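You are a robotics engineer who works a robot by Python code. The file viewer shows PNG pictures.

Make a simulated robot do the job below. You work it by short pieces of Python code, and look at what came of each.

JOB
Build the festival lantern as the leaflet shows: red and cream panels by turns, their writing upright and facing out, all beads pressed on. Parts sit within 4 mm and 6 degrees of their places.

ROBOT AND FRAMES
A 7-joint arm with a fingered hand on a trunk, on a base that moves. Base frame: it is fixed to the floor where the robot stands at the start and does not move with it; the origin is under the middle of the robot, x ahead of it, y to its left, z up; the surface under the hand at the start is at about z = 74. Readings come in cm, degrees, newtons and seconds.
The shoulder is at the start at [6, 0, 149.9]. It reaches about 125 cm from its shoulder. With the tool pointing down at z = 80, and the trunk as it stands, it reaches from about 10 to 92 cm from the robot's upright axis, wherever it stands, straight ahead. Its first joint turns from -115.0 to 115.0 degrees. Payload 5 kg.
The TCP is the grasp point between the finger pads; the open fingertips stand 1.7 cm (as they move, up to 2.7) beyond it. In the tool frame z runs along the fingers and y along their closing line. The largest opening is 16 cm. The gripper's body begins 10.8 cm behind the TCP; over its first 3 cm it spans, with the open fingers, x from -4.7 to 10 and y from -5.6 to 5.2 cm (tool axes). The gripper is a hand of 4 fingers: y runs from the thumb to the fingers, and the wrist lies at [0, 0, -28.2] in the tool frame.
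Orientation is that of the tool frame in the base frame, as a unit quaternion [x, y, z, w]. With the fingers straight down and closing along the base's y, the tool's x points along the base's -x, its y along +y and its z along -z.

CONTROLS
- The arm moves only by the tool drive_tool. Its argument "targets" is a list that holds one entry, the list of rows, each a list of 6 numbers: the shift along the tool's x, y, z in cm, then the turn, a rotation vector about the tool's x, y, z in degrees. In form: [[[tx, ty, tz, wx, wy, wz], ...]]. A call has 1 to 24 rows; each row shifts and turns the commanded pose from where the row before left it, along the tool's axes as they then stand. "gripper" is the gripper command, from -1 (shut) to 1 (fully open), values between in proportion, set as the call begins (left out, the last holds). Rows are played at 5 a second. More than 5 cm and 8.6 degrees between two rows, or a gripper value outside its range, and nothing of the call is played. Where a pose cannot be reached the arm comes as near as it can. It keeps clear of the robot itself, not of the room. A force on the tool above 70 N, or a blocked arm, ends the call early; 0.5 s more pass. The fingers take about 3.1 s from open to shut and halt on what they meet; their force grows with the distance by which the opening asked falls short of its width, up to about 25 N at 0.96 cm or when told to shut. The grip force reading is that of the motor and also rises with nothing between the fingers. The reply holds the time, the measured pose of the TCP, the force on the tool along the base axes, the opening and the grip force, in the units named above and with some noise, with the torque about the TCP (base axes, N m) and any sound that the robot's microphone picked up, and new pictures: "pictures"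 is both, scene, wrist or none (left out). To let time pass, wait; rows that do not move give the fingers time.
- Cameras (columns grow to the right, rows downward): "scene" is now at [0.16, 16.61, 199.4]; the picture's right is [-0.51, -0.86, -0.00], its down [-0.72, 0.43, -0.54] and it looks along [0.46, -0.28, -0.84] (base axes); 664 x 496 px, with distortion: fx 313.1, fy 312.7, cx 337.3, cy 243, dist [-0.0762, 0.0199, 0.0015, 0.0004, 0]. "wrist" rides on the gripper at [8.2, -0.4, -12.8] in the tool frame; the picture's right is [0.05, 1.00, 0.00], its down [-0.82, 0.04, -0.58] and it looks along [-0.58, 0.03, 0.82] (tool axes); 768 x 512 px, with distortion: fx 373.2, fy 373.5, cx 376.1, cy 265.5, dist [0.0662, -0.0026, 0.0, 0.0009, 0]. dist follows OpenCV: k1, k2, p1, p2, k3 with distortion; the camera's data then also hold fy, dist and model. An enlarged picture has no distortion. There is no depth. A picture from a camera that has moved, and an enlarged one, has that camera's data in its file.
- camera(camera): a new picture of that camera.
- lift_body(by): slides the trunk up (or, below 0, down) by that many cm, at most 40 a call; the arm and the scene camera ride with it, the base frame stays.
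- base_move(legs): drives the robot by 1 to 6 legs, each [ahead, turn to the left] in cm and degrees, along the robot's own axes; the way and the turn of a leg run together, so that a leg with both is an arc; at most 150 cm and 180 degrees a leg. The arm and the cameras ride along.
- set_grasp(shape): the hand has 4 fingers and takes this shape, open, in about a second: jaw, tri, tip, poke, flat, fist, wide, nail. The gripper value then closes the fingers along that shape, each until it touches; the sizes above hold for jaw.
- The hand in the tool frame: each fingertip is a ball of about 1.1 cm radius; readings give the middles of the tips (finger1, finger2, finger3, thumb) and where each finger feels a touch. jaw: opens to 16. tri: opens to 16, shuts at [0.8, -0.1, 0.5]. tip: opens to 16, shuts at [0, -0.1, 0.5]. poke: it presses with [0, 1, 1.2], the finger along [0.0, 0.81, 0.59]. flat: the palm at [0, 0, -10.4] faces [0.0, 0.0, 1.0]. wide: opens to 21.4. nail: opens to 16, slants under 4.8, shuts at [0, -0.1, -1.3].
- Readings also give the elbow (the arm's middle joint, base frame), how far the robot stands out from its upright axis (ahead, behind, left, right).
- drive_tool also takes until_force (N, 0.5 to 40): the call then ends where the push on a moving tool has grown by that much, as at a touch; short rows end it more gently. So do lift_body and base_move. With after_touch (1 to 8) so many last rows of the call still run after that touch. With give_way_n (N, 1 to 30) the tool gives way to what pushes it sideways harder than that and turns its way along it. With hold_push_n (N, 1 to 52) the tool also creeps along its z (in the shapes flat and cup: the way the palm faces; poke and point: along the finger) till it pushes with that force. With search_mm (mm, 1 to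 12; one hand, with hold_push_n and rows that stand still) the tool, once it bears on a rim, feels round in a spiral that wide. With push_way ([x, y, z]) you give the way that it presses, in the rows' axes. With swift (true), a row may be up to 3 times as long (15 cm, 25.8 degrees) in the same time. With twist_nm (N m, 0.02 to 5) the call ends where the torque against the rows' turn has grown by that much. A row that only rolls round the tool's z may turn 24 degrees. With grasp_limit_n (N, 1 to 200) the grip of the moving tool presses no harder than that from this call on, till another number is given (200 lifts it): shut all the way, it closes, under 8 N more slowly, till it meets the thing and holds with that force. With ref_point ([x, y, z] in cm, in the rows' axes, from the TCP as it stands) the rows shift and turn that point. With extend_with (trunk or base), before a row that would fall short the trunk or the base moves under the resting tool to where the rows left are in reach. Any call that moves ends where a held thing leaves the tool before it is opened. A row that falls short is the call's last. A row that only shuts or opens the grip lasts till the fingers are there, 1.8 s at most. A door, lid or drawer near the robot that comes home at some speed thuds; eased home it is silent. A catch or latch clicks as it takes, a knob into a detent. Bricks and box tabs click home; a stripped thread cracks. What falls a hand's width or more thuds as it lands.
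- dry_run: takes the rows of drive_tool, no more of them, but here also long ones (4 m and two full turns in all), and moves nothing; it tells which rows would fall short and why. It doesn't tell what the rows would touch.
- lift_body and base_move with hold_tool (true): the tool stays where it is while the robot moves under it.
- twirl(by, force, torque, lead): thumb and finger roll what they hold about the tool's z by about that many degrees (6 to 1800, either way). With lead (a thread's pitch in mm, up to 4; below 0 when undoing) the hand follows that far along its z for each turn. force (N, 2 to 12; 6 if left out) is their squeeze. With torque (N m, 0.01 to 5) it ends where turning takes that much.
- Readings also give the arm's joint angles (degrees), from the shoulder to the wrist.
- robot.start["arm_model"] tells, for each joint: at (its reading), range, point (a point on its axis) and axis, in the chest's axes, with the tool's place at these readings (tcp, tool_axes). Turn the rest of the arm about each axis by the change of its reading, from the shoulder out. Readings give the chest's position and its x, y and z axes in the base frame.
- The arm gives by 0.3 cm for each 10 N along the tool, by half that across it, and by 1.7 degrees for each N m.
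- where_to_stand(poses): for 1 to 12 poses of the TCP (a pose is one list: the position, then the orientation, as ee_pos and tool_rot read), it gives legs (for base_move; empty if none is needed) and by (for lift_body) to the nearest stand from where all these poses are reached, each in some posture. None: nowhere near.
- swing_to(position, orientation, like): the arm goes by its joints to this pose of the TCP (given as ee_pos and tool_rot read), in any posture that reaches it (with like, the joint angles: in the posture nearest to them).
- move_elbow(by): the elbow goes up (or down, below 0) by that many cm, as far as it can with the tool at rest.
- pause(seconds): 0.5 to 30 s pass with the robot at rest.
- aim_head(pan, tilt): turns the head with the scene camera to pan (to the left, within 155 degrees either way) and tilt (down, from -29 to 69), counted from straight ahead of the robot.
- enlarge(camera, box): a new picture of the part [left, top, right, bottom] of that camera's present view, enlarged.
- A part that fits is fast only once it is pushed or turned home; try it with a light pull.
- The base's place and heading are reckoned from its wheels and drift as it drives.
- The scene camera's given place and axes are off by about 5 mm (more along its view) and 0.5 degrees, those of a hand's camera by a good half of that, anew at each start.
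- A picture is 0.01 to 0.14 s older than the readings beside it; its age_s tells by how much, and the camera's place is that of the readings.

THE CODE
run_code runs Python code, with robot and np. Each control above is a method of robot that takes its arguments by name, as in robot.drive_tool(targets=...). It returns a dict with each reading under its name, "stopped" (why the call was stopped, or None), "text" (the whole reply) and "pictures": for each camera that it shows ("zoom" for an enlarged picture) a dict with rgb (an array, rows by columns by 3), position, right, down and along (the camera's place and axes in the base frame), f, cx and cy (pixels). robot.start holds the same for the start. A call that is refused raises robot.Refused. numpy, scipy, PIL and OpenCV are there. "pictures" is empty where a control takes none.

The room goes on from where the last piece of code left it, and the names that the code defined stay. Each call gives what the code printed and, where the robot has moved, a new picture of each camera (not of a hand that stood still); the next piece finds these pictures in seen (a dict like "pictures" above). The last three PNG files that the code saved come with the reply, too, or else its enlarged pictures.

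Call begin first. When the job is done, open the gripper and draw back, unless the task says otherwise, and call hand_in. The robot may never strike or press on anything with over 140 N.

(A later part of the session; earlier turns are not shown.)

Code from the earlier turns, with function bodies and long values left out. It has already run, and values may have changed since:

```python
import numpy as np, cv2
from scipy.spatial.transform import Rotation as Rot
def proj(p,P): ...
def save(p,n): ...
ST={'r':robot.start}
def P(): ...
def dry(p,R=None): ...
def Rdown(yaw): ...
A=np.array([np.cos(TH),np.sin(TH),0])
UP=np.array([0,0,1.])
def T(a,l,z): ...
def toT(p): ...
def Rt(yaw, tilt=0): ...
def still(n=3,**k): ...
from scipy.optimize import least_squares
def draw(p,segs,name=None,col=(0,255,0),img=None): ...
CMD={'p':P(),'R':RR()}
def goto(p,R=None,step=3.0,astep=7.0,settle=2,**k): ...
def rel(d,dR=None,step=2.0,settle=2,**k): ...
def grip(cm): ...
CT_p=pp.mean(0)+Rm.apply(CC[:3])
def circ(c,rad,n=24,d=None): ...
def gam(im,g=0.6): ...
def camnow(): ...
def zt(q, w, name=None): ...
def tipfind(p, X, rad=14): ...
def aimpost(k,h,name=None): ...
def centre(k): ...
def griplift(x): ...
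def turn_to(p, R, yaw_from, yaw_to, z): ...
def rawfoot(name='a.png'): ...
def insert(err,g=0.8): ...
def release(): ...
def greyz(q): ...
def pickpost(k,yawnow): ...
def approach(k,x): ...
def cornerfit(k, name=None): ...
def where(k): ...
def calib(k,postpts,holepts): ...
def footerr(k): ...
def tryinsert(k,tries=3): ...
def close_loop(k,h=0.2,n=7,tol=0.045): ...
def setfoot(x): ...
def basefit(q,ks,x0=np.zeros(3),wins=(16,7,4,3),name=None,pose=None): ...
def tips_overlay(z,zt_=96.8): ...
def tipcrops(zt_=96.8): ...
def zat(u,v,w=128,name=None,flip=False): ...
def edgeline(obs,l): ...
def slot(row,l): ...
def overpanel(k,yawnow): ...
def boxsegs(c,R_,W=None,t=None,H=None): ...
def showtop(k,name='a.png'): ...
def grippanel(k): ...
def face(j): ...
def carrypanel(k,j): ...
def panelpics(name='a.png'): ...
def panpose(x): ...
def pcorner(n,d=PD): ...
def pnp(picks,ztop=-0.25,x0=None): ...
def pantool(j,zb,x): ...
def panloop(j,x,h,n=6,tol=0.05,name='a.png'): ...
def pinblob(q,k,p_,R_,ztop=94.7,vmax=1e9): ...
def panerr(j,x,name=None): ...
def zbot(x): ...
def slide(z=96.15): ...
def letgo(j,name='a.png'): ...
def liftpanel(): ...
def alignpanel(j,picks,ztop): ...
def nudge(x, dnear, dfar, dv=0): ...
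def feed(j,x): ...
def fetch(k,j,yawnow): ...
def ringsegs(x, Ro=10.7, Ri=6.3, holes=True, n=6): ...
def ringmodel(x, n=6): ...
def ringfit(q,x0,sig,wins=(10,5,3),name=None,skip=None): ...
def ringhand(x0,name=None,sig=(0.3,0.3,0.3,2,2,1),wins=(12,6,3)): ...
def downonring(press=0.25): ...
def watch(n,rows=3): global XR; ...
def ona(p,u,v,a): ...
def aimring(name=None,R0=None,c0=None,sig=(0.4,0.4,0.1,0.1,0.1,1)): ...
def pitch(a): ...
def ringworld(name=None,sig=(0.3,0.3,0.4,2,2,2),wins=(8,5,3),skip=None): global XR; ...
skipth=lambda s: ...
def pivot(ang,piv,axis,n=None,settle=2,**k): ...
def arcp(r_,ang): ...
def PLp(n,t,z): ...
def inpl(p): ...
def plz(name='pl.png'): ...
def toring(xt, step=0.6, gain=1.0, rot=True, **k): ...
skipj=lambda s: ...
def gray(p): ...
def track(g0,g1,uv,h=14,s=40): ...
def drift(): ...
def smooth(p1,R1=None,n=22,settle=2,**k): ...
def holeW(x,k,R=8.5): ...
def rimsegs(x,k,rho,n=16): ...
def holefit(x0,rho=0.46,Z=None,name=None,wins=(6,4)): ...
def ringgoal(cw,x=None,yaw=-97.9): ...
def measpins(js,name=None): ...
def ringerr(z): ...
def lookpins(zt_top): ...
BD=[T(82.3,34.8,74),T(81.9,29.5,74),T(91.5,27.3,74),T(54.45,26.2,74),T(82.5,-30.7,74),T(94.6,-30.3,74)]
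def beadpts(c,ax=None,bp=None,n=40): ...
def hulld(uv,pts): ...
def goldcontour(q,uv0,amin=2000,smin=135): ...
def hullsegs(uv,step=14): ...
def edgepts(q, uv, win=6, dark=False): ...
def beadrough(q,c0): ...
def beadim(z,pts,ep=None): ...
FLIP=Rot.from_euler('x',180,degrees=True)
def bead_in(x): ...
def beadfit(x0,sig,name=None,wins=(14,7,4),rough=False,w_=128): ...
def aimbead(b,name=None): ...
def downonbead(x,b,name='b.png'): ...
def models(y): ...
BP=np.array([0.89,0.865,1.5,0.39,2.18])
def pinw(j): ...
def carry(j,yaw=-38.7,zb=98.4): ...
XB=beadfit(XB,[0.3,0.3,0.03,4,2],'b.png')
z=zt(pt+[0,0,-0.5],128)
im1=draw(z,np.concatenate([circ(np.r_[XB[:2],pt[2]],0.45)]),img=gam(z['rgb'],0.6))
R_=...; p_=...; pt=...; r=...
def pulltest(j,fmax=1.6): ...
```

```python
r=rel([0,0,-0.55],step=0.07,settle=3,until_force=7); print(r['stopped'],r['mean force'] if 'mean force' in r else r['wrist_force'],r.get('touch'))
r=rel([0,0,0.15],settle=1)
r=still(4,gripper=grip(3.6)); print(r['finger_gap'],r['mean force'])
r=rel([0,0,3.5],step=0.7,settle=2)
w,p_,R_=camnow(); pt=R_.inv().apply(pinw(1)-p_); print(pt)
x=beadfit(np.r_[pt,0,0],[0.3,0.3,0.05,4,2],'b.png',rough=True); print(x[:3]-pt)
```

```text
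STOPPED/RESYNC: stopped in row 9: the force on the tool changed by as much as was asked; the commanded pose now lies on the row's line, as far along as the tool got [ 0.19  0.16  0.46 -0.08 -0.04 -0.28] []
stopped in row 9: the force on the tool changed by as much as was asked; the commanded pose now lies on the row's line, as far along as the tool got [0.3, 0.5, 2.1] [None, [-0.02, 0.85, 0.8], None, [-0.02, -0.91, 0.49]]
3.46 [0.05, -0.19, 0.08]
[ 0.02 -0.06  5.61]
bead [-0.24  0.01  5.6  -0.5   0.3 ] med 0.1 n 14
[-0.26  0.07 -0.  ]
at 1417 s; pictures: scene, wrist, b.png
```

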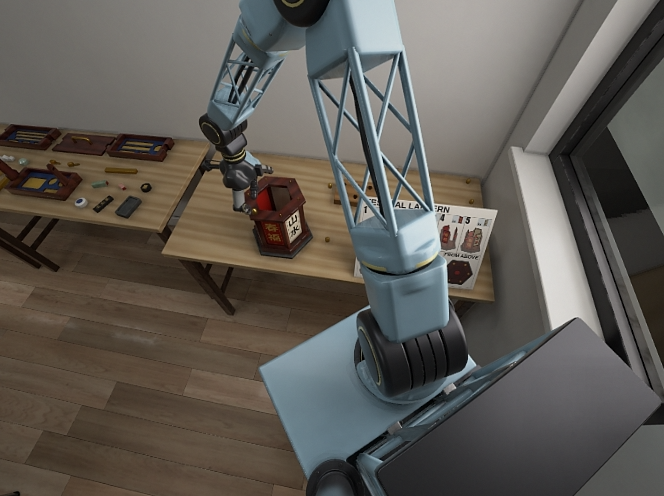

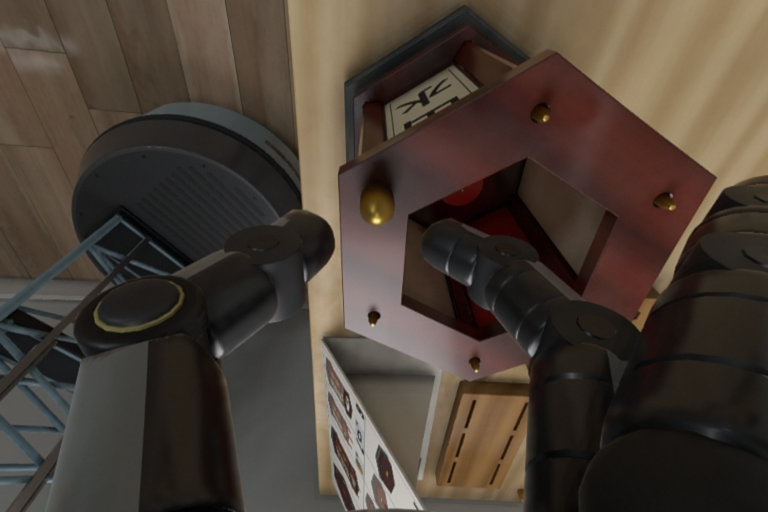

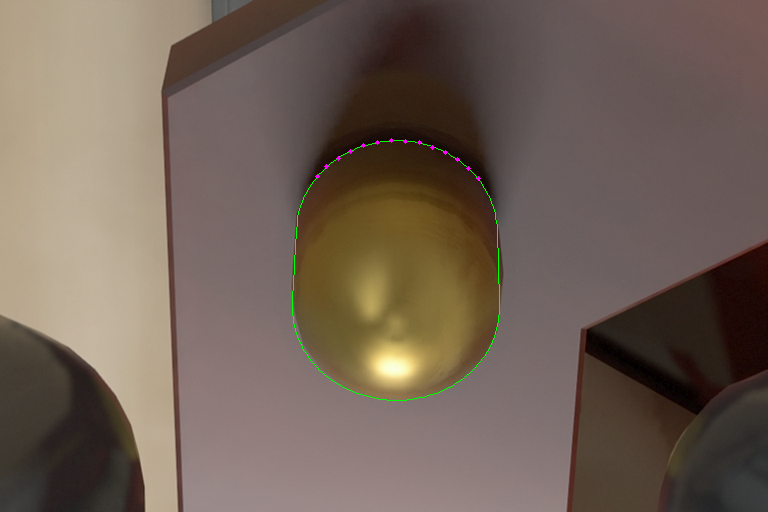

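```python
PINCH=np.array([0,-0.04,0.65])
def beaderr(b,name=None):
    x,bw,p_,R_=aimbead(b,name); e_=bw-(p_+R_.apply(PINCH)); print('err',toT(e_)); return x,bw,e_
def pickdown(b):
    x,bw,e_=beaderr(b); b=np.r_[bw[:2],74]
    r=rel(np.r_[e_[:2]*0.85,e_[2]+1.9],step=0.6,settle=3,until_force=3); assert not r['stopped']
    x,bw,e_=beaderr(b)
    if np.hypot(*e_[:2])>0.09: r=rel(np.r_[e_[:2]*0.6,0],settle=2)
    r=rel([0,0,-1.3],step=0.1,settle=0,until_force=2.0); r=still(2); print(r['mean force'],r.get('touch'))
    x,bw,e_=beaderr(b,'b0.png')
    for it in range(2):
        if np.hypot(*e_[:2])<=0.11: break
        r=rel(np.r_[e_[:2]*0.7,0.02],settle=2); x,bw,e_=beaderr(b,'b0.png')
    return x,e_
def closelift(x):
    global XB
    for i in range(6):
        r=still(2,gripper=-1,grasp_limit_n=6)
        if r['grip_force']>4.5: break
    print(r['finger_gap'],r['grip_force'],r.get('touch'))
    r=rel([0,0,1.5],step=0.25,settle=3); print(r['stopped'],r['finger_gap'],r['grip_force'],r['wrist_force'],r.get('touch'))
    XB=beadfit(x,[0.3,0.3,0.03,3,1.5],'b.png')
r=rel([0,0,3.0],step=1.5,settle=0)
R3=Rt(51.3,-8)
print(dry(BD[2]+[0,0,1.8],R3))
r=goto(T(72,36,104.5),Rdown(0),step=2.5,astep=6,settle=0)
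r=goto(T(87,27,100),R3,step=2.5,astep=6,settle=0)
r=goto(T(89.5,26.4,84),R3,step=2,settle=1,until_force=5); print(r['stopped'])
r=goto(BD[2]+[0,0,4.2]-R3.apply(PINCH),R3,step=1.0,settle=3,until_force=3); print(r['stopped'],r['finger_gap'])
x,bw,e_=beaderr(BD[2],'b.png')
```

```text
every row is in reach
fingertips at the last pose, as now bent (base frame): [[93.0, -25.4, 76.6], [89.8, -34.7, 75.1], [97.8, -28.9, 77.7], [86.1, -39.3, 75.4]]
None
None
None 3.47
bead [ 0.56 -0.02  4.8   0.06  8.22] med 0.56 n 58
bead at [91.46 26.43 73.82] tcp [91.33 26.44 78.64]
err [ 0.04  0.03 -4.18]
at 1433 s; pictures: scene, wrist, b.png
```

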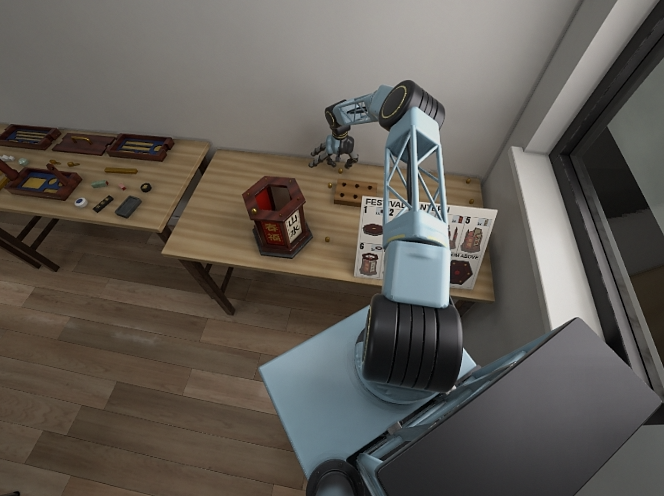

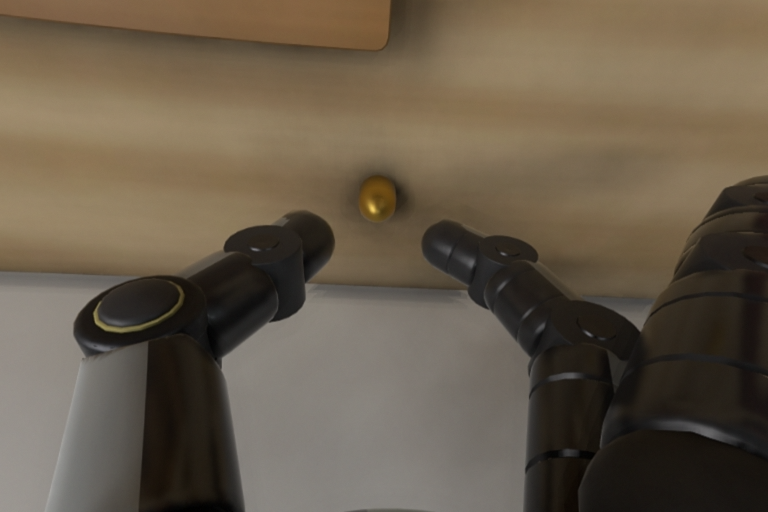

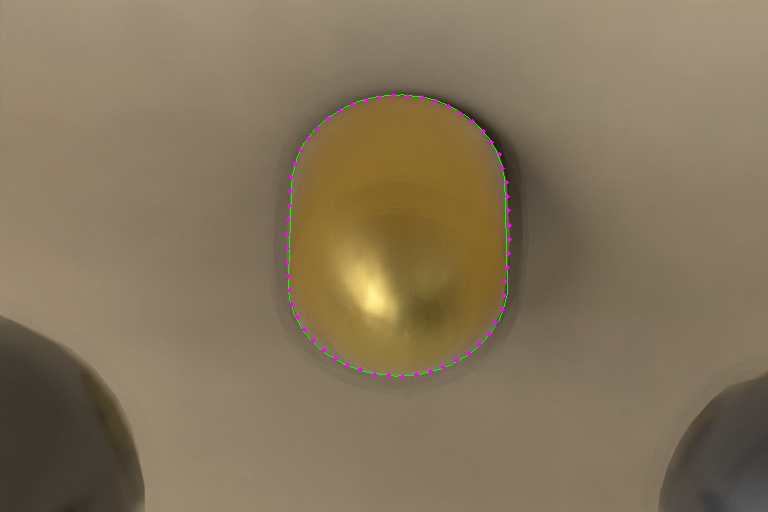

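```python
def aimbead(b,name=None,touch=False):
    w,p_,R_=camnow(); t=np.degrees((R_.inv()*Rdown(np.degrees(np.arctan2(*R_.apply([0,1,0])[1::-1])))).as_rotvec())
    b=np.array(b,float)
    if touch: print('table by touch',(p_+R_.apply(PINCH))[2]-1.2); b[2]=(p_+R_.apply(PINCH))[2]-1.2
    Rl=Rot.from_rotvec(np.radians([t[0],t[1],0])); x0=np.r_[R_.inv().apply(b-p_),t[:2]]
    x=beadfit(x0,[1,1,0.004,0.1,0.1],None,rough=True)
    # slide along the line of sight to the plane of the table
    bw=p_+R_.apply(x[:3]); cw=p_+R_.apply(CT_p); bw=cw+(bw-cw)*(b[2]-cw[2])/(bw[2]-cw[2]); x[:3]=R_.inv().apply(bw-p_)
    if name: save(beadfit.im,name)
    print('bead at',toT(bw),'tcp',toT(p_)); return x,bw,p_,R_
def beaderr(b,name=None,touch=False):
    x,bw,p_,R_=aimbead(b,name,touch); e_=bw-(p_+R_.apply(PINCH)); print('err',toT(e_)); return x,bw,e_
def pickdown(b):
    x,bw,e_=beaderr(b); b=np.r_[bw[:2],74]
    r=rel(np.r_[e_[:2]*0.85,e_[2]+1.9],step=0.6,settle=3,until_force=3); assert not r['stopped']
    x,bw,e_=beaderr(b)
    if np.hypot(*e_[:2])>0.12: r=rel(np.r_[e_[:2]*0.6,0],settle=2)
    r=rel([0,0,-1.3],step=0.1,settle=0,until_force=2.0); r=still(2); print(r['mean force'],r.get('touch'))
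    x,bw,e_=beaderr(b,'b0.png',True)
    for it in range(2):
        if np.hypot(*e_[:2])<=0.11: break
        r=rel(np.r_[e_[:2]*0.7,0.01],settle=2); x,bw,e_=beaderr(b,'b0.png',True)
    return x,e_
x,e_=pickdown(BD[2])
```

```text
bead [ 0.64 -0.02  4.62  0.06  8.13] med 1.19 n 59
bead at [91.34 26.42 74.  ] tcp [91.33 26.44 78.64]
err [-0.08  0.03 -4.  ]
bead [ 0.24 -0.09  2.58  0.07  7.05] med 1.02 n 63
bead at [91.37 26.34 74.  ] tcp [91.24 26.42 76.59]
err [ 0.03 -0.05 -1.94]
STOPPED/RESYNC: stopped in row 10: the force on the tool changed by as much as was asked; the commanded pose now lies on the row's line, as far along as the tool got [ 0.02 -0.03  0.44 -0.23 -0.13 -0.24] []
[-0.39, 0.41, 0.88] [None, [0.58, 2.78, 1.85], None, [0.86, -3.53, 1.85]]
table by touch 73.98683436735739
bead [ 0.19 -0.12  1.85  0.01  7.58] med 1.04 n 66
bead at [91.27 26.31 73.99] tcp [91.21 26.43 75.83]
err [-0.03 -0.08 -1.2 ]
at 1438 s; pictures: scene, wrist, b0.png
```

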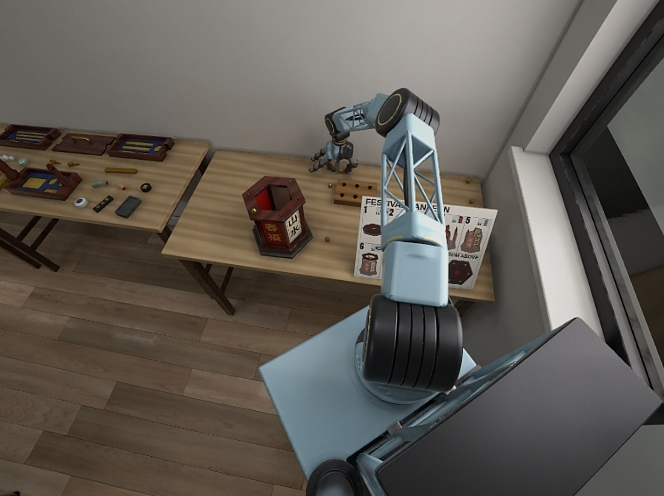

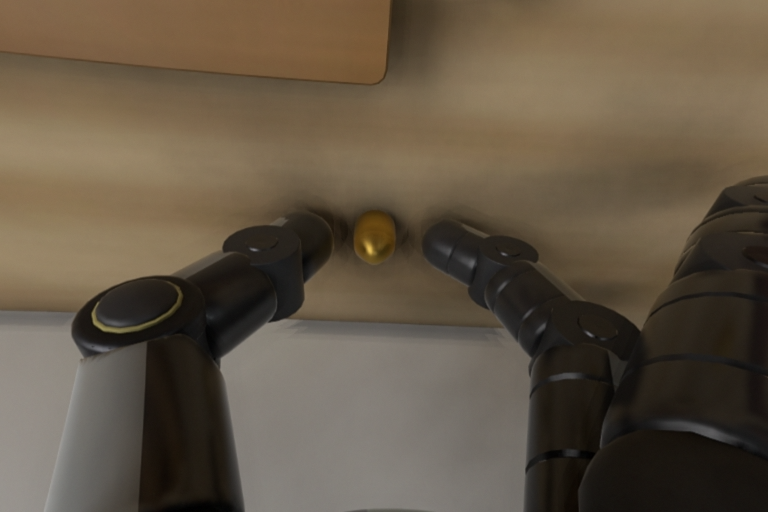

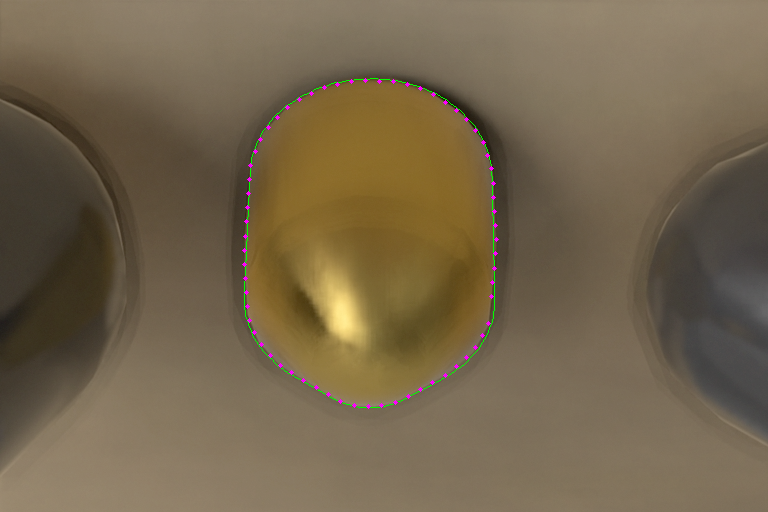

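```python
zc=zt(x[:3]+[0,0,-1.1],128); y=np.r_[BP,x[:2]]
ax_=Rot.from_rotvec(np.radians([x[3],x[4],0]))*FLIP
mod=lambda y:beadpts(np.r_[y[5:7],x[2]],ax_,bp=y[:5])
for wn in (6,4):
    ep=edgepts(zc,proj(zc,mod(y)),wn); s=least_squares(lambda y:np.r_[hulld(proj(zc,mod(y)),ep),(y[:5]-BP)/0.02],y,loss='soft_l1'); y=s.x
print(y,np.median(np.abs(s.fun))); BP=y[:5].copy()
closelift(x)
```

```text
[ 0.9   0.86  1.46  0.38  2.16  0.18 -0.12] 0.653526347814875
1.11 6.3 [None, [0.15, 0.75, 0.68], None, [0.04, -1.18, 0.73]]
None 1.06 6.0 [-0.7, -0.3, 0.0] [None, [0.08, 0.74, 0.72], None, [-0.1, -1.06, 0.46]]
bead [ 0.12 -0.22  2.    3.03  6.57] med 0.7 n 38
at 1442 s; pictures: scene, wrist, b.png
```

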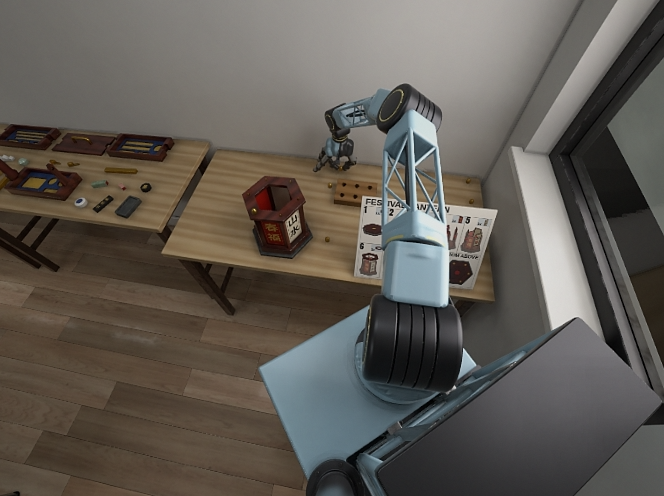

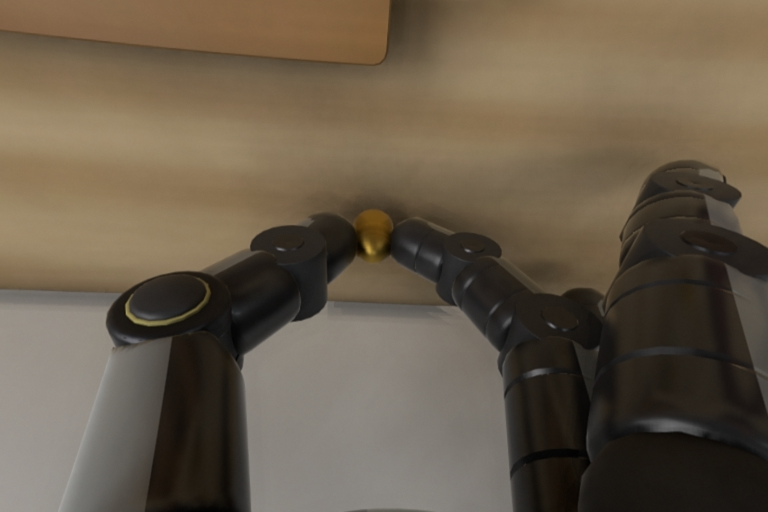

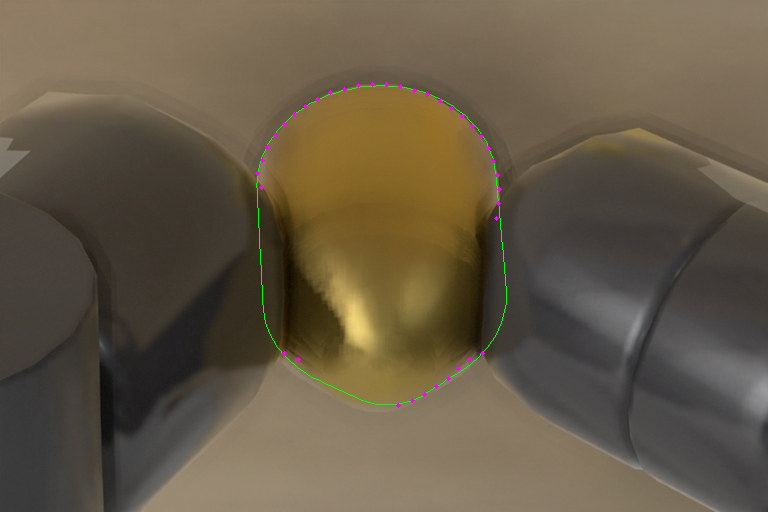

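```python
print(ST['r']['fingertips'])
for i in range(2):
    r=still(6); print(r['finger_gap'],r['grip_force'],r['fingertips'],r.get('touch'))
x=beadfit(XB,[0.3,0.3,0.2,3,3])
r=rel([0,0,1.2],step=1.2,settle=1); r=rel([0,0,-1.7],step=0.85,settle=3); print(r['finger_gap'],r['grip_force'],r['fingertips'],r.get('touch'))
x=beadfit(XB,[0.3,0.3,0.2,3,3],'b.png')
```

```text
[[2.98, 10.43, 0.08], [0.02, 1.41, 0.7], [-2.92, 9.57, 0.43], [0.02, -2.12, 0.35]]
1.06 5.9 [[2.98, 10.43, 0.08], [0.02, 1.41, 0.7], [-2.92, 9.57, 0.43], [0.02, -2.12, 0.35]] [None, [0.08, 0.69, 0.69], None, [-0.11, -1.02, 0.6]]
1.06 5.9 [[2.98, 10.43, 0.08], [0.02, 1.41, 0.7], [-2.92, 9.57, 0.43], [0.02, -2.12, 0.35]] [None, [0.06, 0.74, 0.72], None, [-0.14, -1.07, 0.49]]
bead [ 0.12 -0.2   2.03  0.97  8.32] med 0.79 n 44
1.06 5.6 [[2.98, 10.43, 0.08], [0.02, 1.41, 0.7], [-2.92, 9.57, 0.43], [0.02, -2.12, 0.35]] [None, [0.06, 0.65, 0.73], None, [-0.06, -1.05, 0.45]]
bead [ 0.21 -0.21  1.82  0.66  7.52] med 0.66 n 46
at 1446 s; pictures: scene, wrist, b.png
```

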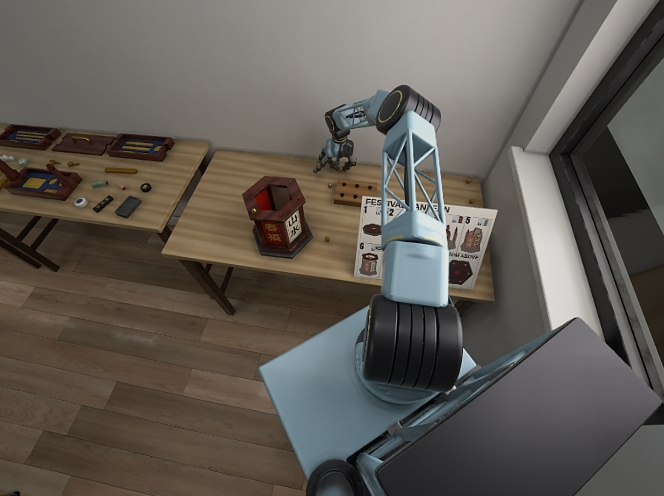

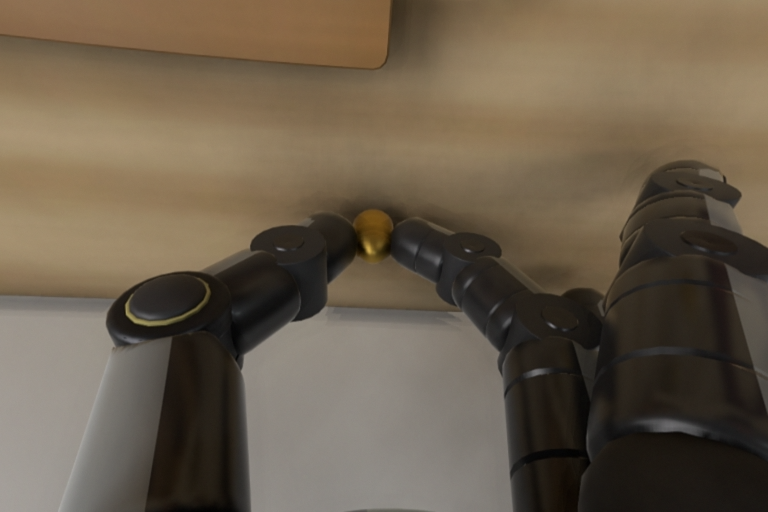

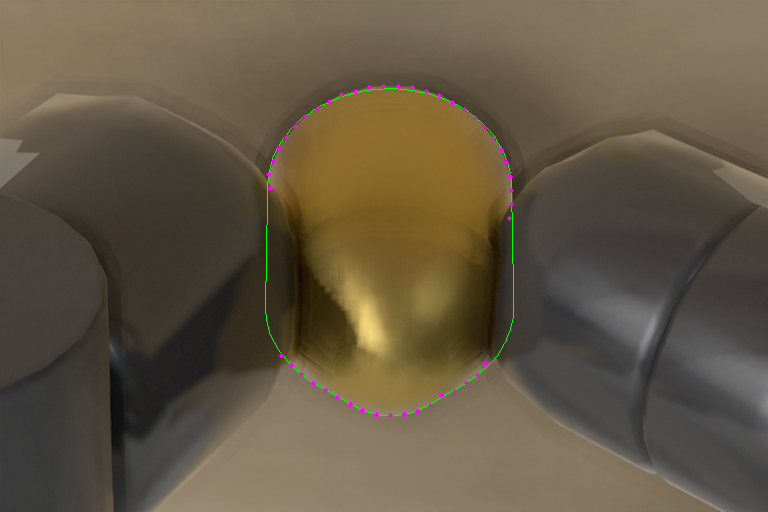

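```python
XB=np.array([0.2,-0.2,1.85,0.3,7.6])
def carry(j,yaw=-38.7,zb=98.7,lean=0.0,via=None):
    R1=Rt(yaw,lean); pg=np.r_[pinw(j)[:2],zb]-R1.apply(XB[:3])
    p=CMD['p'].copy() if via is None else np.array(via); p[2]=max(p[2],103.5)
    r=smooth(p,n=int(np.clip(np.linalg.norm(p-CMD['p'])/1.4,3,22)),settle=0); assert not r['stopped']
    r=smooth(np.r_[pg[:2],103.5],R1,n=22,settle=0); assert not r['stopped']
    r=smooth(pg,R1,n=6,settle=3,until_force=3); print(r['stopped'],r['finger_gap'],r['grip_force'],r['fingertips'][1],r['fingertips'][3],r.get('touch'))
def pinpts(c,ax,n=24):
    a=np.linspace(0,2*np.pi,n,endpoint=False)
    return ax.apply(np.concatenate([np.c_[r_*np.cos(a),r_*np.sin(a),np.full(n,h)] for h,r_ in [(0,0.29),(0.45,0.29),(0.87,0.12),(0.9,0.08)]]))+c
def lookpin(j,name='pin.png'):
    w,p_,R_=camnow(); pt=R_.inv().apply(pinw(j)-p_); up=R_.inv().apply(UP); ax=R_.inv()
    onax=XB[:3]-up*((XB[:3]-pt)@up)          # point under the bead on the ring's top
    z=zt(pt+0.5*up,96); im=gam(z['rgb'],0.6).copy()
    cv2.polylines(im,[np.round(hullsegs(proj(z,pinpts(onax,ax)),4)).astype(np.int32)],True,(0,255,0),1)
    u,v=proj(z,onax+0.9*up); cv2.drawMarker(im,(int(round(u)),int(round(v))),(0,255,0),cv2.MARKER_CROSS,10,1)
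    save(im,name); print('pin(model)-bead',toT(R_.apply(pt-onax)),'height',((XB[:3]-pt)@up).round(2),'tip px',round(u),round(v))
    lookpin.s=(z,p_,R_,onax,up); return z
def pinoff(u,v):
    z,p_,R_,onax,up=lookpin.s
    s=least_squares(lambda d:proj(z,onax+0.9*up+R_.inv().apply(np.r_[d,0]))-np.array([u,v]),[0,0]); print('pin - bead',toT(np.r_[s.x,0])); return np.r_[s.x,0]
r=smooth(CMD['p']+4*UP-2*A,n=6,settle=0)
carry(0,51.3,lean=-7.6,via=T(85,27,103.5))
x=beadfit(XB,[0.3,0.3,0.004,1,1],'b.png')
z=lookpin(0)
```

```text
None 1.02 5.5 [0.02, 1.41, 0.7] [-0.02, -1.94, 0.34] [None, [0.06, 0.67, 0.77], None, [-0.07, -0.99, 0.59]]
bead [ 0.19 -0.19  1.85  1.84  7.26] med 0.49 n 46
pin(model)-bead [0.08 0.15 0.  ] height 2.89 tip px 365 281
at 1459 s; pictures: scene, wrist, b.png, pin.png
```

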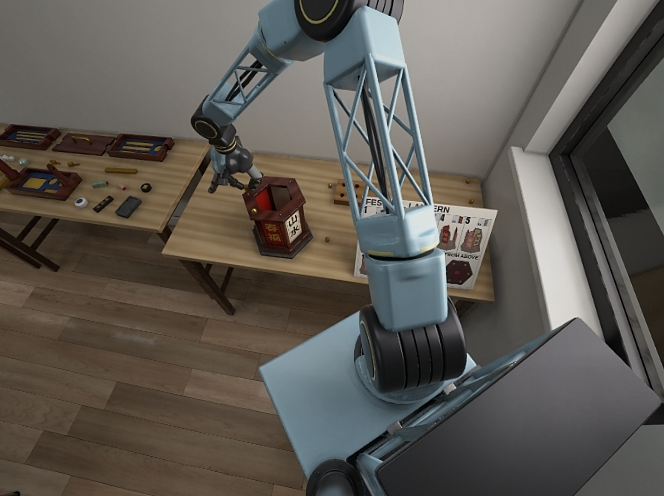

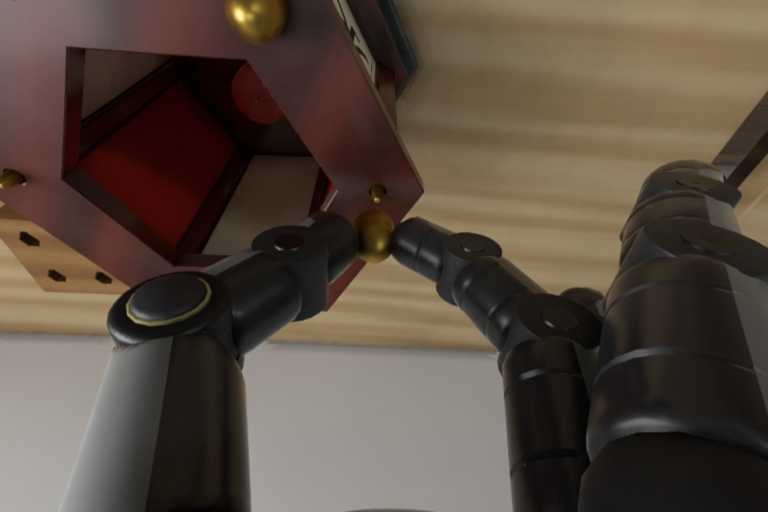

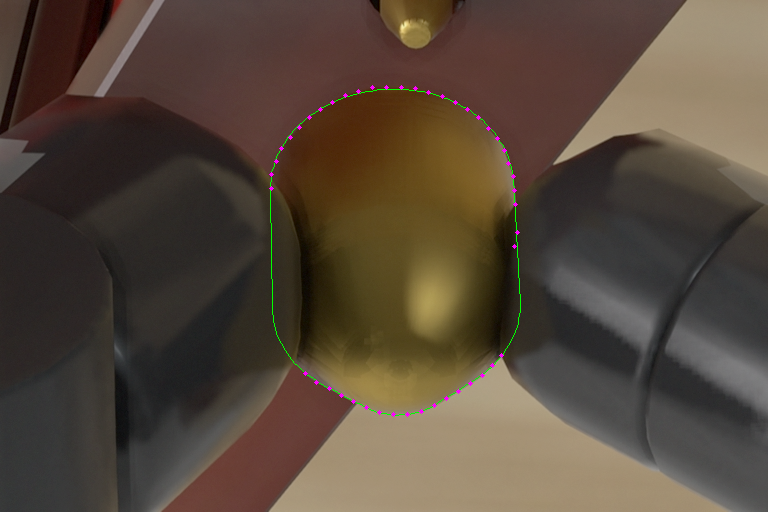

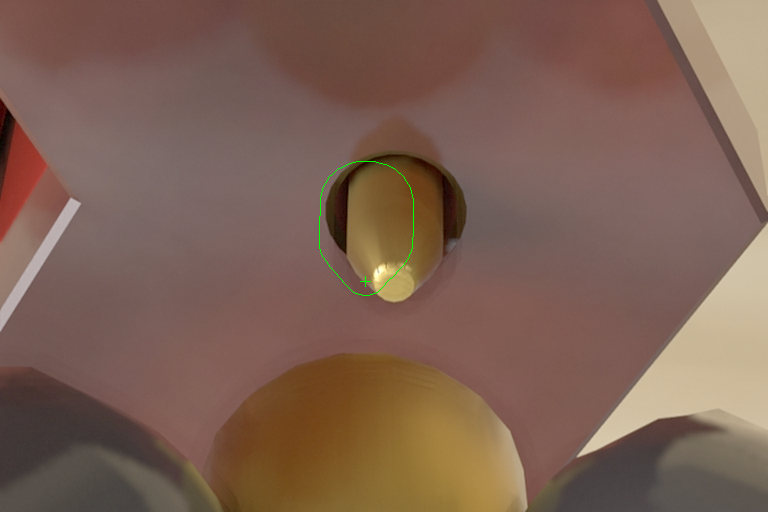

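```python
d=pinoff(394,286)
r=rel(d*0.9-1.1*UP,step=0.3,settle=3,until_force=2.5); print(r['stopped'])
z=lookpin(0)
```

```text
pin - bead [0.03 0.18 0.  ]
None
pin(model)-bead [ 0.09 -0.03  0.  ] height 1.72 tip px 394 283
at 1460 s; pictures: scene, wrist, pin.png
```

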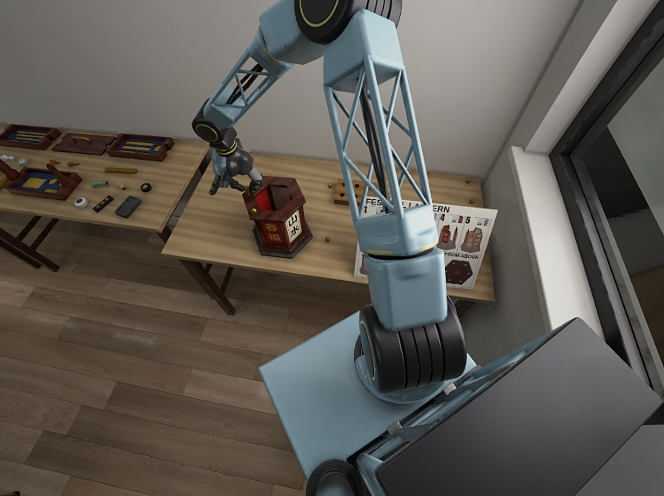

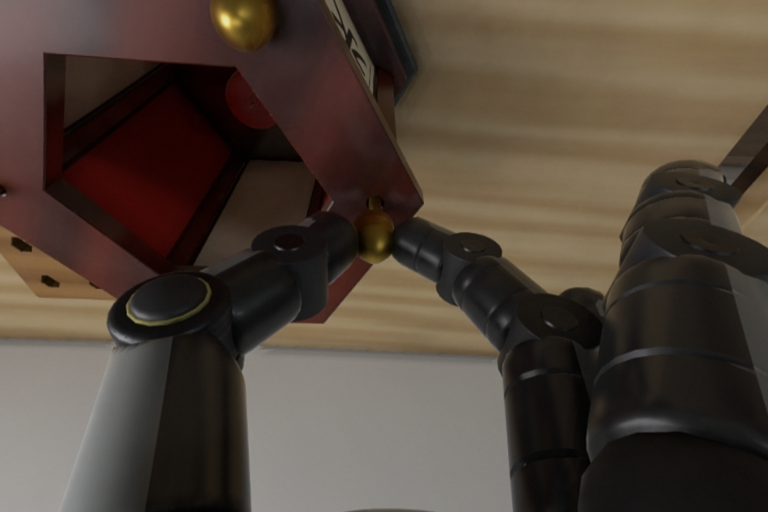

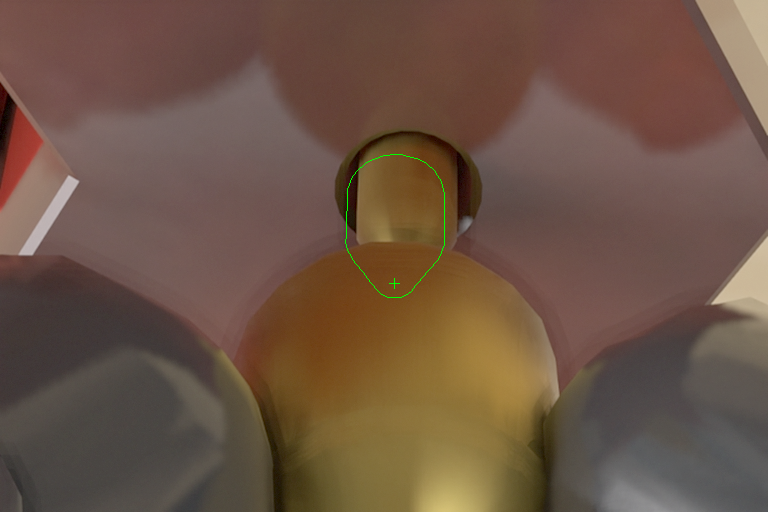

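```python
def insert(j,d=np.zeros(3)):
    w,p_,R_=camnow(); h=(p_+R_.apply(XB[:3]))[2]-95.9
    r=rel(np.array(d)-(h-1.15)*UP,step=0.25,settle=1,until_force=2.5); assert not r['stopped']
    r=rel([0,0,-0.85],step=0.07,settle=3,until_force=2.5); snap='snap' in r['text']
    w,p_,R_=camnow(); h=(p_+R_.apply(XB[:3]))[2]-95.9; print('stage 1',r['stopped'],r['wrist_force'],'height',h.round(2),r.get('touch'))
    if r['stopped'] and h>0.35: return False
    for i in range(8):
        r=rel([0,0,-0.1],step=0.05,settle=3); snap|='snap' in r['text']
        w,p_,R_=camnow(); h=(p_+R_.apply(XB[:3]))[2]-95.9; print(r['mean force'],'height',h.round(2),r['grip_force'],r.get('touch'))
        if r['mean force'][2]>4.5: break
    print('snap',snap); x=beadfit(XB,[0.3,0.3,0.004,2,2],'b.png'); return snap
ok=insert(0,0.7*pinoff(407,274))
```

```text
pin - bead [-0.07  0.07  0.  ]
stage 1 None [0.9, 0.3, -0.2] height 0.37 [None, [0.18, 0.62, 0.75], None, [-0.08, -0.99, 0.59]]
[-0.1, -0.23, -0.16] height 0.21 6.2 [None, [0.07, 0.71, 0.67], None, [-0.15, -0.96, 0.57]]
[-0.13, 0.2, 1.69] height 0.14 5.7 [None, [0.04, 0.69, 0.68], None, [0.01, -0.95, 0.61]]
[0.09, 0.19, 2.96] height 0.13 6.1 [None, [0.12, 0.63, 0.87], None, [0.05, -1.21, 0.64]]
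[-0.42, -0.03, 5.16] height 0.12 6.5 [None, [0.1, 0.89, 0.87], None, [0.18, -1.25, 0.88]]
snap False
bead [ 0.17 -0.19  1.85  1.14  7.52] med 0.71 n 45
at 1469 s; pictures: scene, wrist, b.png
```

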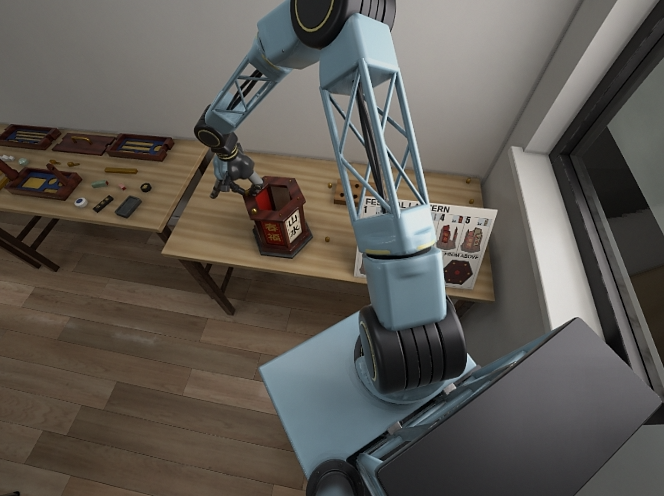

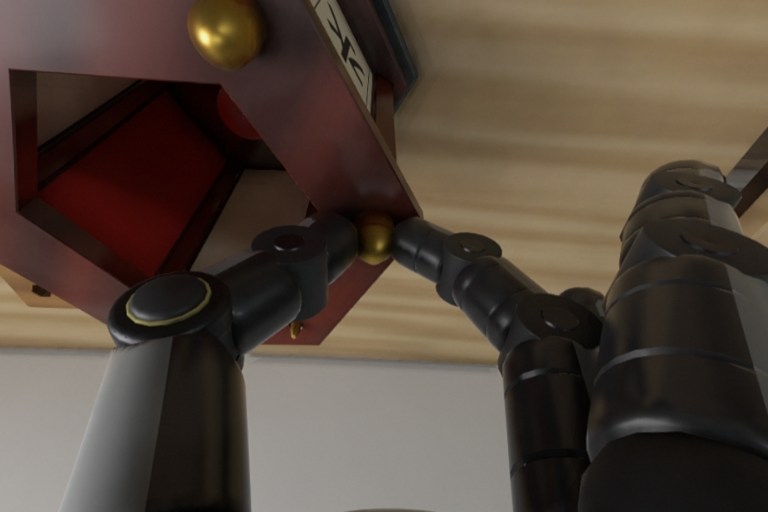

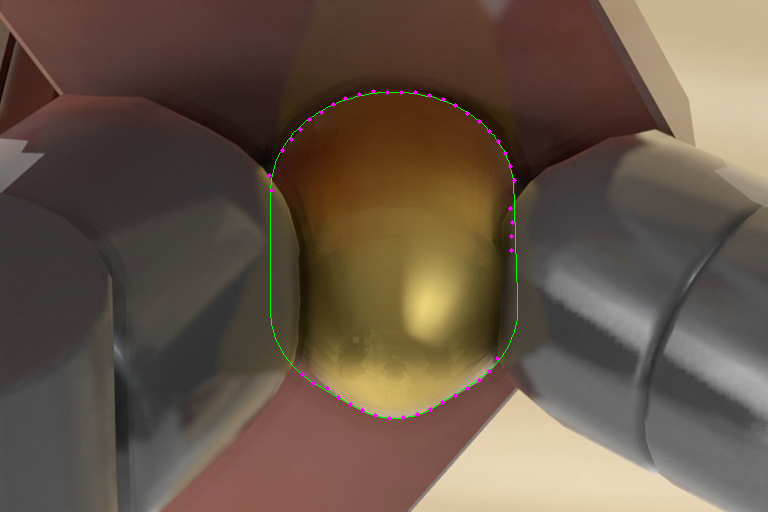

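```python
def repress(up=0.55,fmax=9):
    r=rel([0,0,0.2],settle=1)
    r=still(3,gripper=grip(2.7)); 
    r=rel([0,0,up],settle=2)
    snap='snap' in r['text']
    for i in range(6):
        r=still(2,gripper=-1,grasp_limit_n=6); snap|='snap' in r['text']
        if r['grip_force']>4.5: break
    print(r['finger_gap'],r['grip_force'],r['wrist_force'],r.get('touch'))
    for i in range(8):
        r=rel([0,0,-0.1],step=0.05,settle=3); snap|='snap' in r['text']
        w,p_,R_=camnow(); h=(p_+R_.apply(XB[:3]))[2]-95.9; print(r['mean force'],'height',h.round(2),r['grip_force'],r.get('touch'))
        if r['mean force'][2]>fmax or (snap and r['mean force'][2]>4): break
    print('snap',snap); return snap
ok=repress()
```

```text
SOUND ['heard: snap']
1.27 4.7 [0.9, -0.5, 1.2] [None, [0.06, 0.56, 0.92], None, [-0.05, -1.03, 0.96]]
[-0.5, -0.29, 1.5] height 0.73 5.3 [None, [0.05, 0.63, 0.86], None, [0.0, -1.05, 1.07]]
[-0.07, -0.02, 4.78] height 0.69 4.8 [None, [0.14, 0.49, 0.88], None, [-0.03, -1.03, 0.85]]
snap True
at 1476 s; pictures: scene, wrist
```

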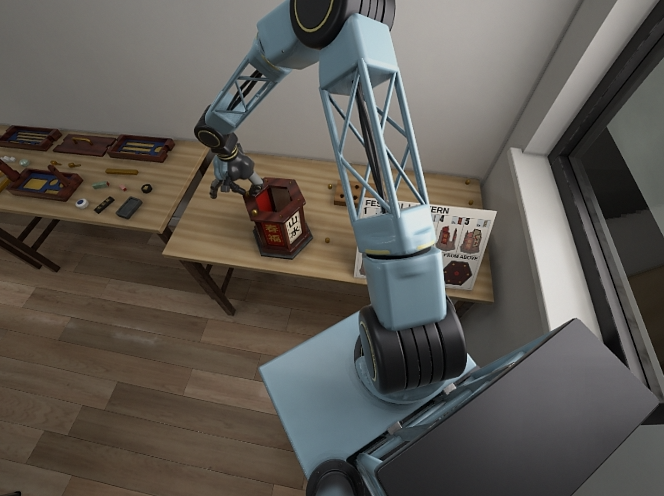

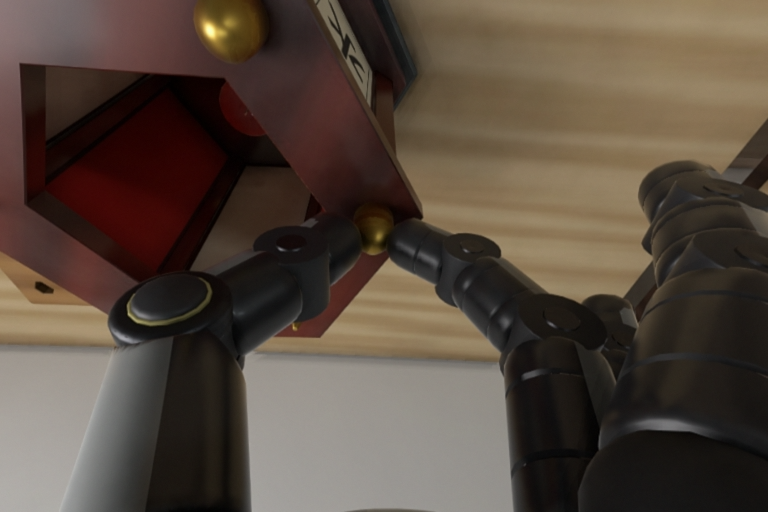

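```python
def regrip_pull(j):
    r=rel([0,0,0.15],settle=1)
    r=still(3,gripper=grip(2.7))
    r=rel([0,0,-1.0],step=0.1,settle=0,until_force=2.0); r=rel([0,0,0.1],settle=2)
    for i in range(6):
        r=still(2,gripper=-1,grasp_limit_n=6)
        if r['grip_force']>4.5: break
    print(r['grip_force'],r['wrist_force'],r.get('touch'))
    return pulltest(j,1.2)
def letgo(j):
    r=rel([0,0,-0.5],step=0.07,settle=0,until_force=4)
    r=still(4,gripper=grip(3.6)); print(r['finger_gap'],r['mean force'])
    r=rel([0,0,3.5],step=0.7,settle=2)
    w,p_,R_=camnow(); pt=R_.inv().apply(pinw(j)-p_)
    z=zt(pt+R_.inv().apply(UP),160); save(gam(z['rgb'],0.6),'b.png')
o=regrip_pull(0); letgo(0)
```

```text
6.0 [0.5, 0.6, 1.3] [None, [0.14, 2.06, 1.75], None, [0.08, -2.73, 1.94]]
pull [(0.52, 1.81), (-0.2, 1.84), (-0.11, 1.82), (-1.33, 1.95)]
STOPPED/RESYNC: stopped in row 8: the force on the tool changed by as much as was asked; the commanded pose now lies on the row's line, as far along as the tool got [ 0.03 -0.04  0.4  -0.04  0.19  0.14] []
3.69 [-0.12, 0.32, 0.06]
at 1492 s; pictures: scene, wrist, b.png
```

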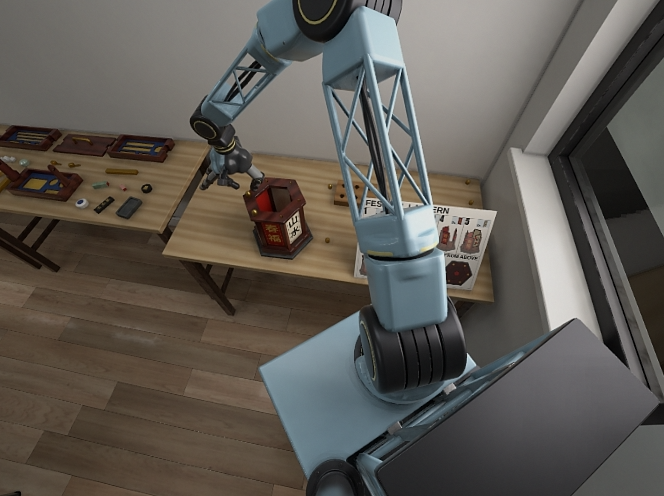

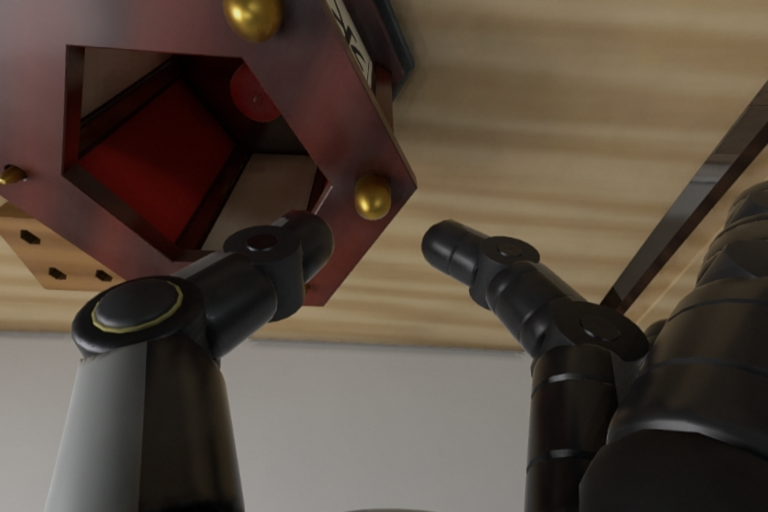

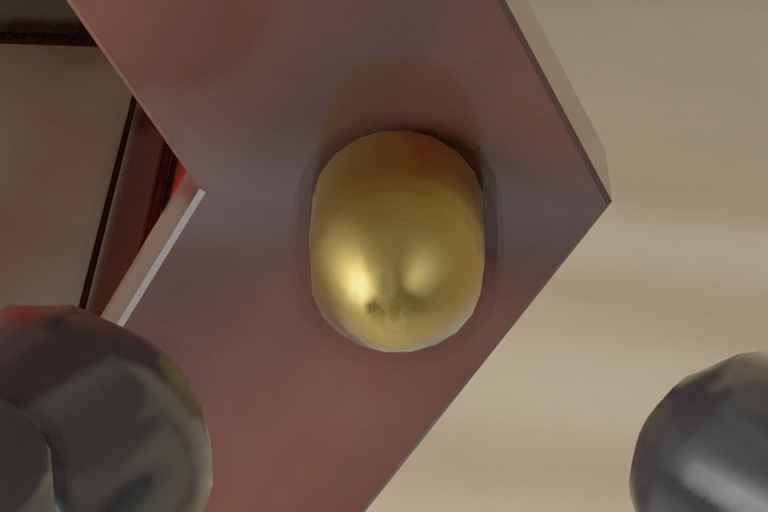

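```python
def closelift(x,up=0.12):
    global XB
    r=rel([0,0,up],settle=2); x=x.copy(); x[:3]-=CMD['R'].inv().apply(UP)*up*0.8
    for i in range(7):
        r=still(2,gripper=-1,grasp_limit_n=6)
        if r['grip_force']>4.5 and r['finger_gap']<1.8: break
    print(r['finger_gap'],r['grip_force'],r.get('touch'))
    r=rel([0,0,1.5],step=0.25,settle=3); print(r['stopped'],r['finger_gap'],r['grip_force'],r['wrist_force'],r['fingertips'][1],r['fingertips'][3],r.get('touch'))
    XB=beadfit(x,[0.3,0.3,0.004,1,0.5],'b.png')
r=rel([0,0,3.0],step=1.5,settle=0)
r=goto(T(81,31,103),Rdown(-38.7),step=2.5,astep=6,settle=0)
r=goto(BD[1]+[0,0,10],Rdown(-38.7),step=2,settle=1,until_force=5); print(r['stopped'])
r=goto(BD[1]+[0,0,4.8],Rdown(-38.7),step=1.0,settle=3,until_force=3); print(r['stopped'],r['finger_gap'])
x,bw,e_=beaderr(BD[1],'b.png')
```

```text
None
None 3.73
bead [ 0.01  0.17  4.71 -0.02 -0.19] med 0.26 n 45
bead at [81.9 29.6 74. ] tcp [81.73 29.58 78.71]
err [ 0.21  0.02 -4.06]
at 1508 s; pictures: scene, wrist, b.png
```

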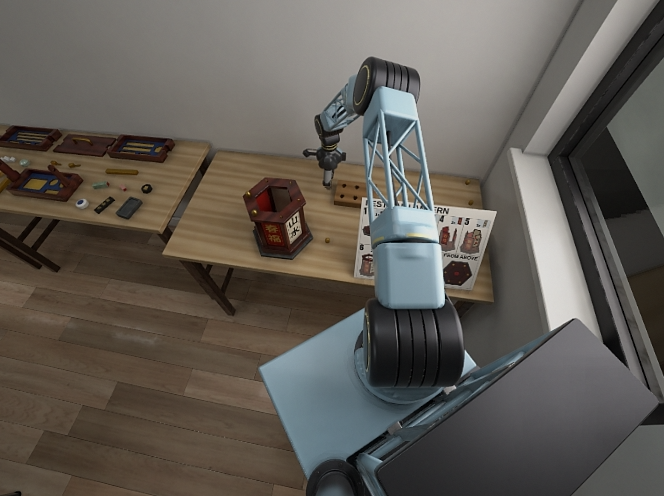

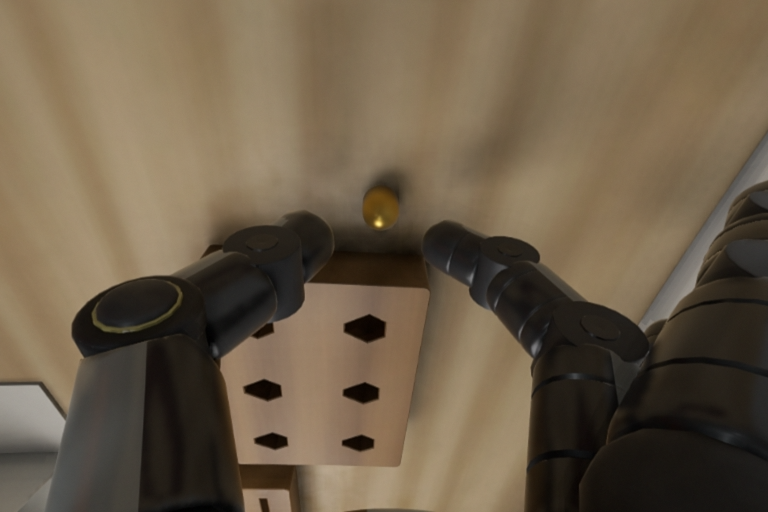

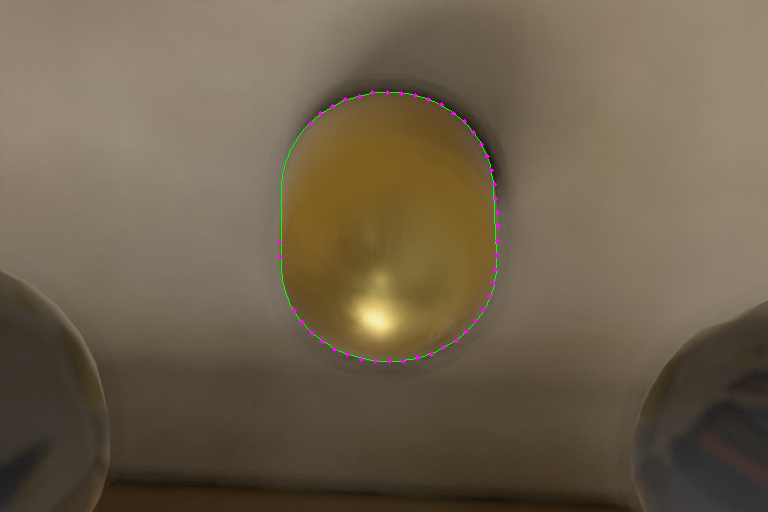

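```python
x,e_=pickdown(np.r_[bw[:2],74])
assert np.hypot(*e_[:2])<0.2
closelift(x)
```

```text
bead [ 0.01  0.17  4.71 -0.02 -0.19] med 0.25 n 46
bead at [81.9 29.6 74. ] tcp [81.73 29.58 78.71]
err [ 0.21  0.02 -4.06]
bead [ 0.09  0.04  2.52  0.01 -0.3 ] med 0.3 n 53
bead at [81.92 29.56 74.  ] tcp [81.88 29.46 76.52]
err [ 0.08  0.1  -1.87]
STOPPED/RESYNC: stopped in row 9: the force on the tool changed by as much as was asked; the commanded pose now lies on the row's line, as far along as the tool got [ 0.05 -0.04  0.57  0.15 -0.12 -0.09] []
[0.1, 0.03, 0.87] [None, None, None, [-0.32, -3.39, 1.88]]
table by touch 74.04032756532773
bead [ 0.02  0.05  1.85  0.   -0.21] med 0.31 n 52
bead at [82.02 29.58 74.04] tcp [81.97 29.56 75.89]
err [ 0.09  0.02 -1.2 ]
1.48 6.0 [None, [0.03, 0.95, 0.67], None, [-0.16, -0.91, 0.53]]
None 1.47 5.8 [0.0, 0.0, 0.0] [0.02, 1.71, 0.62] [0.03, -1.86, 0.35] [None, [0.03, 0.96, 0.73], None, [-0.07, -0.89, 0.44]]
bead [-0.01 -0.02  1.95  0.82  0.31] med 0.36 n 37
at 1518 s; pictures: scene, wrist, b0.png, b.png
```

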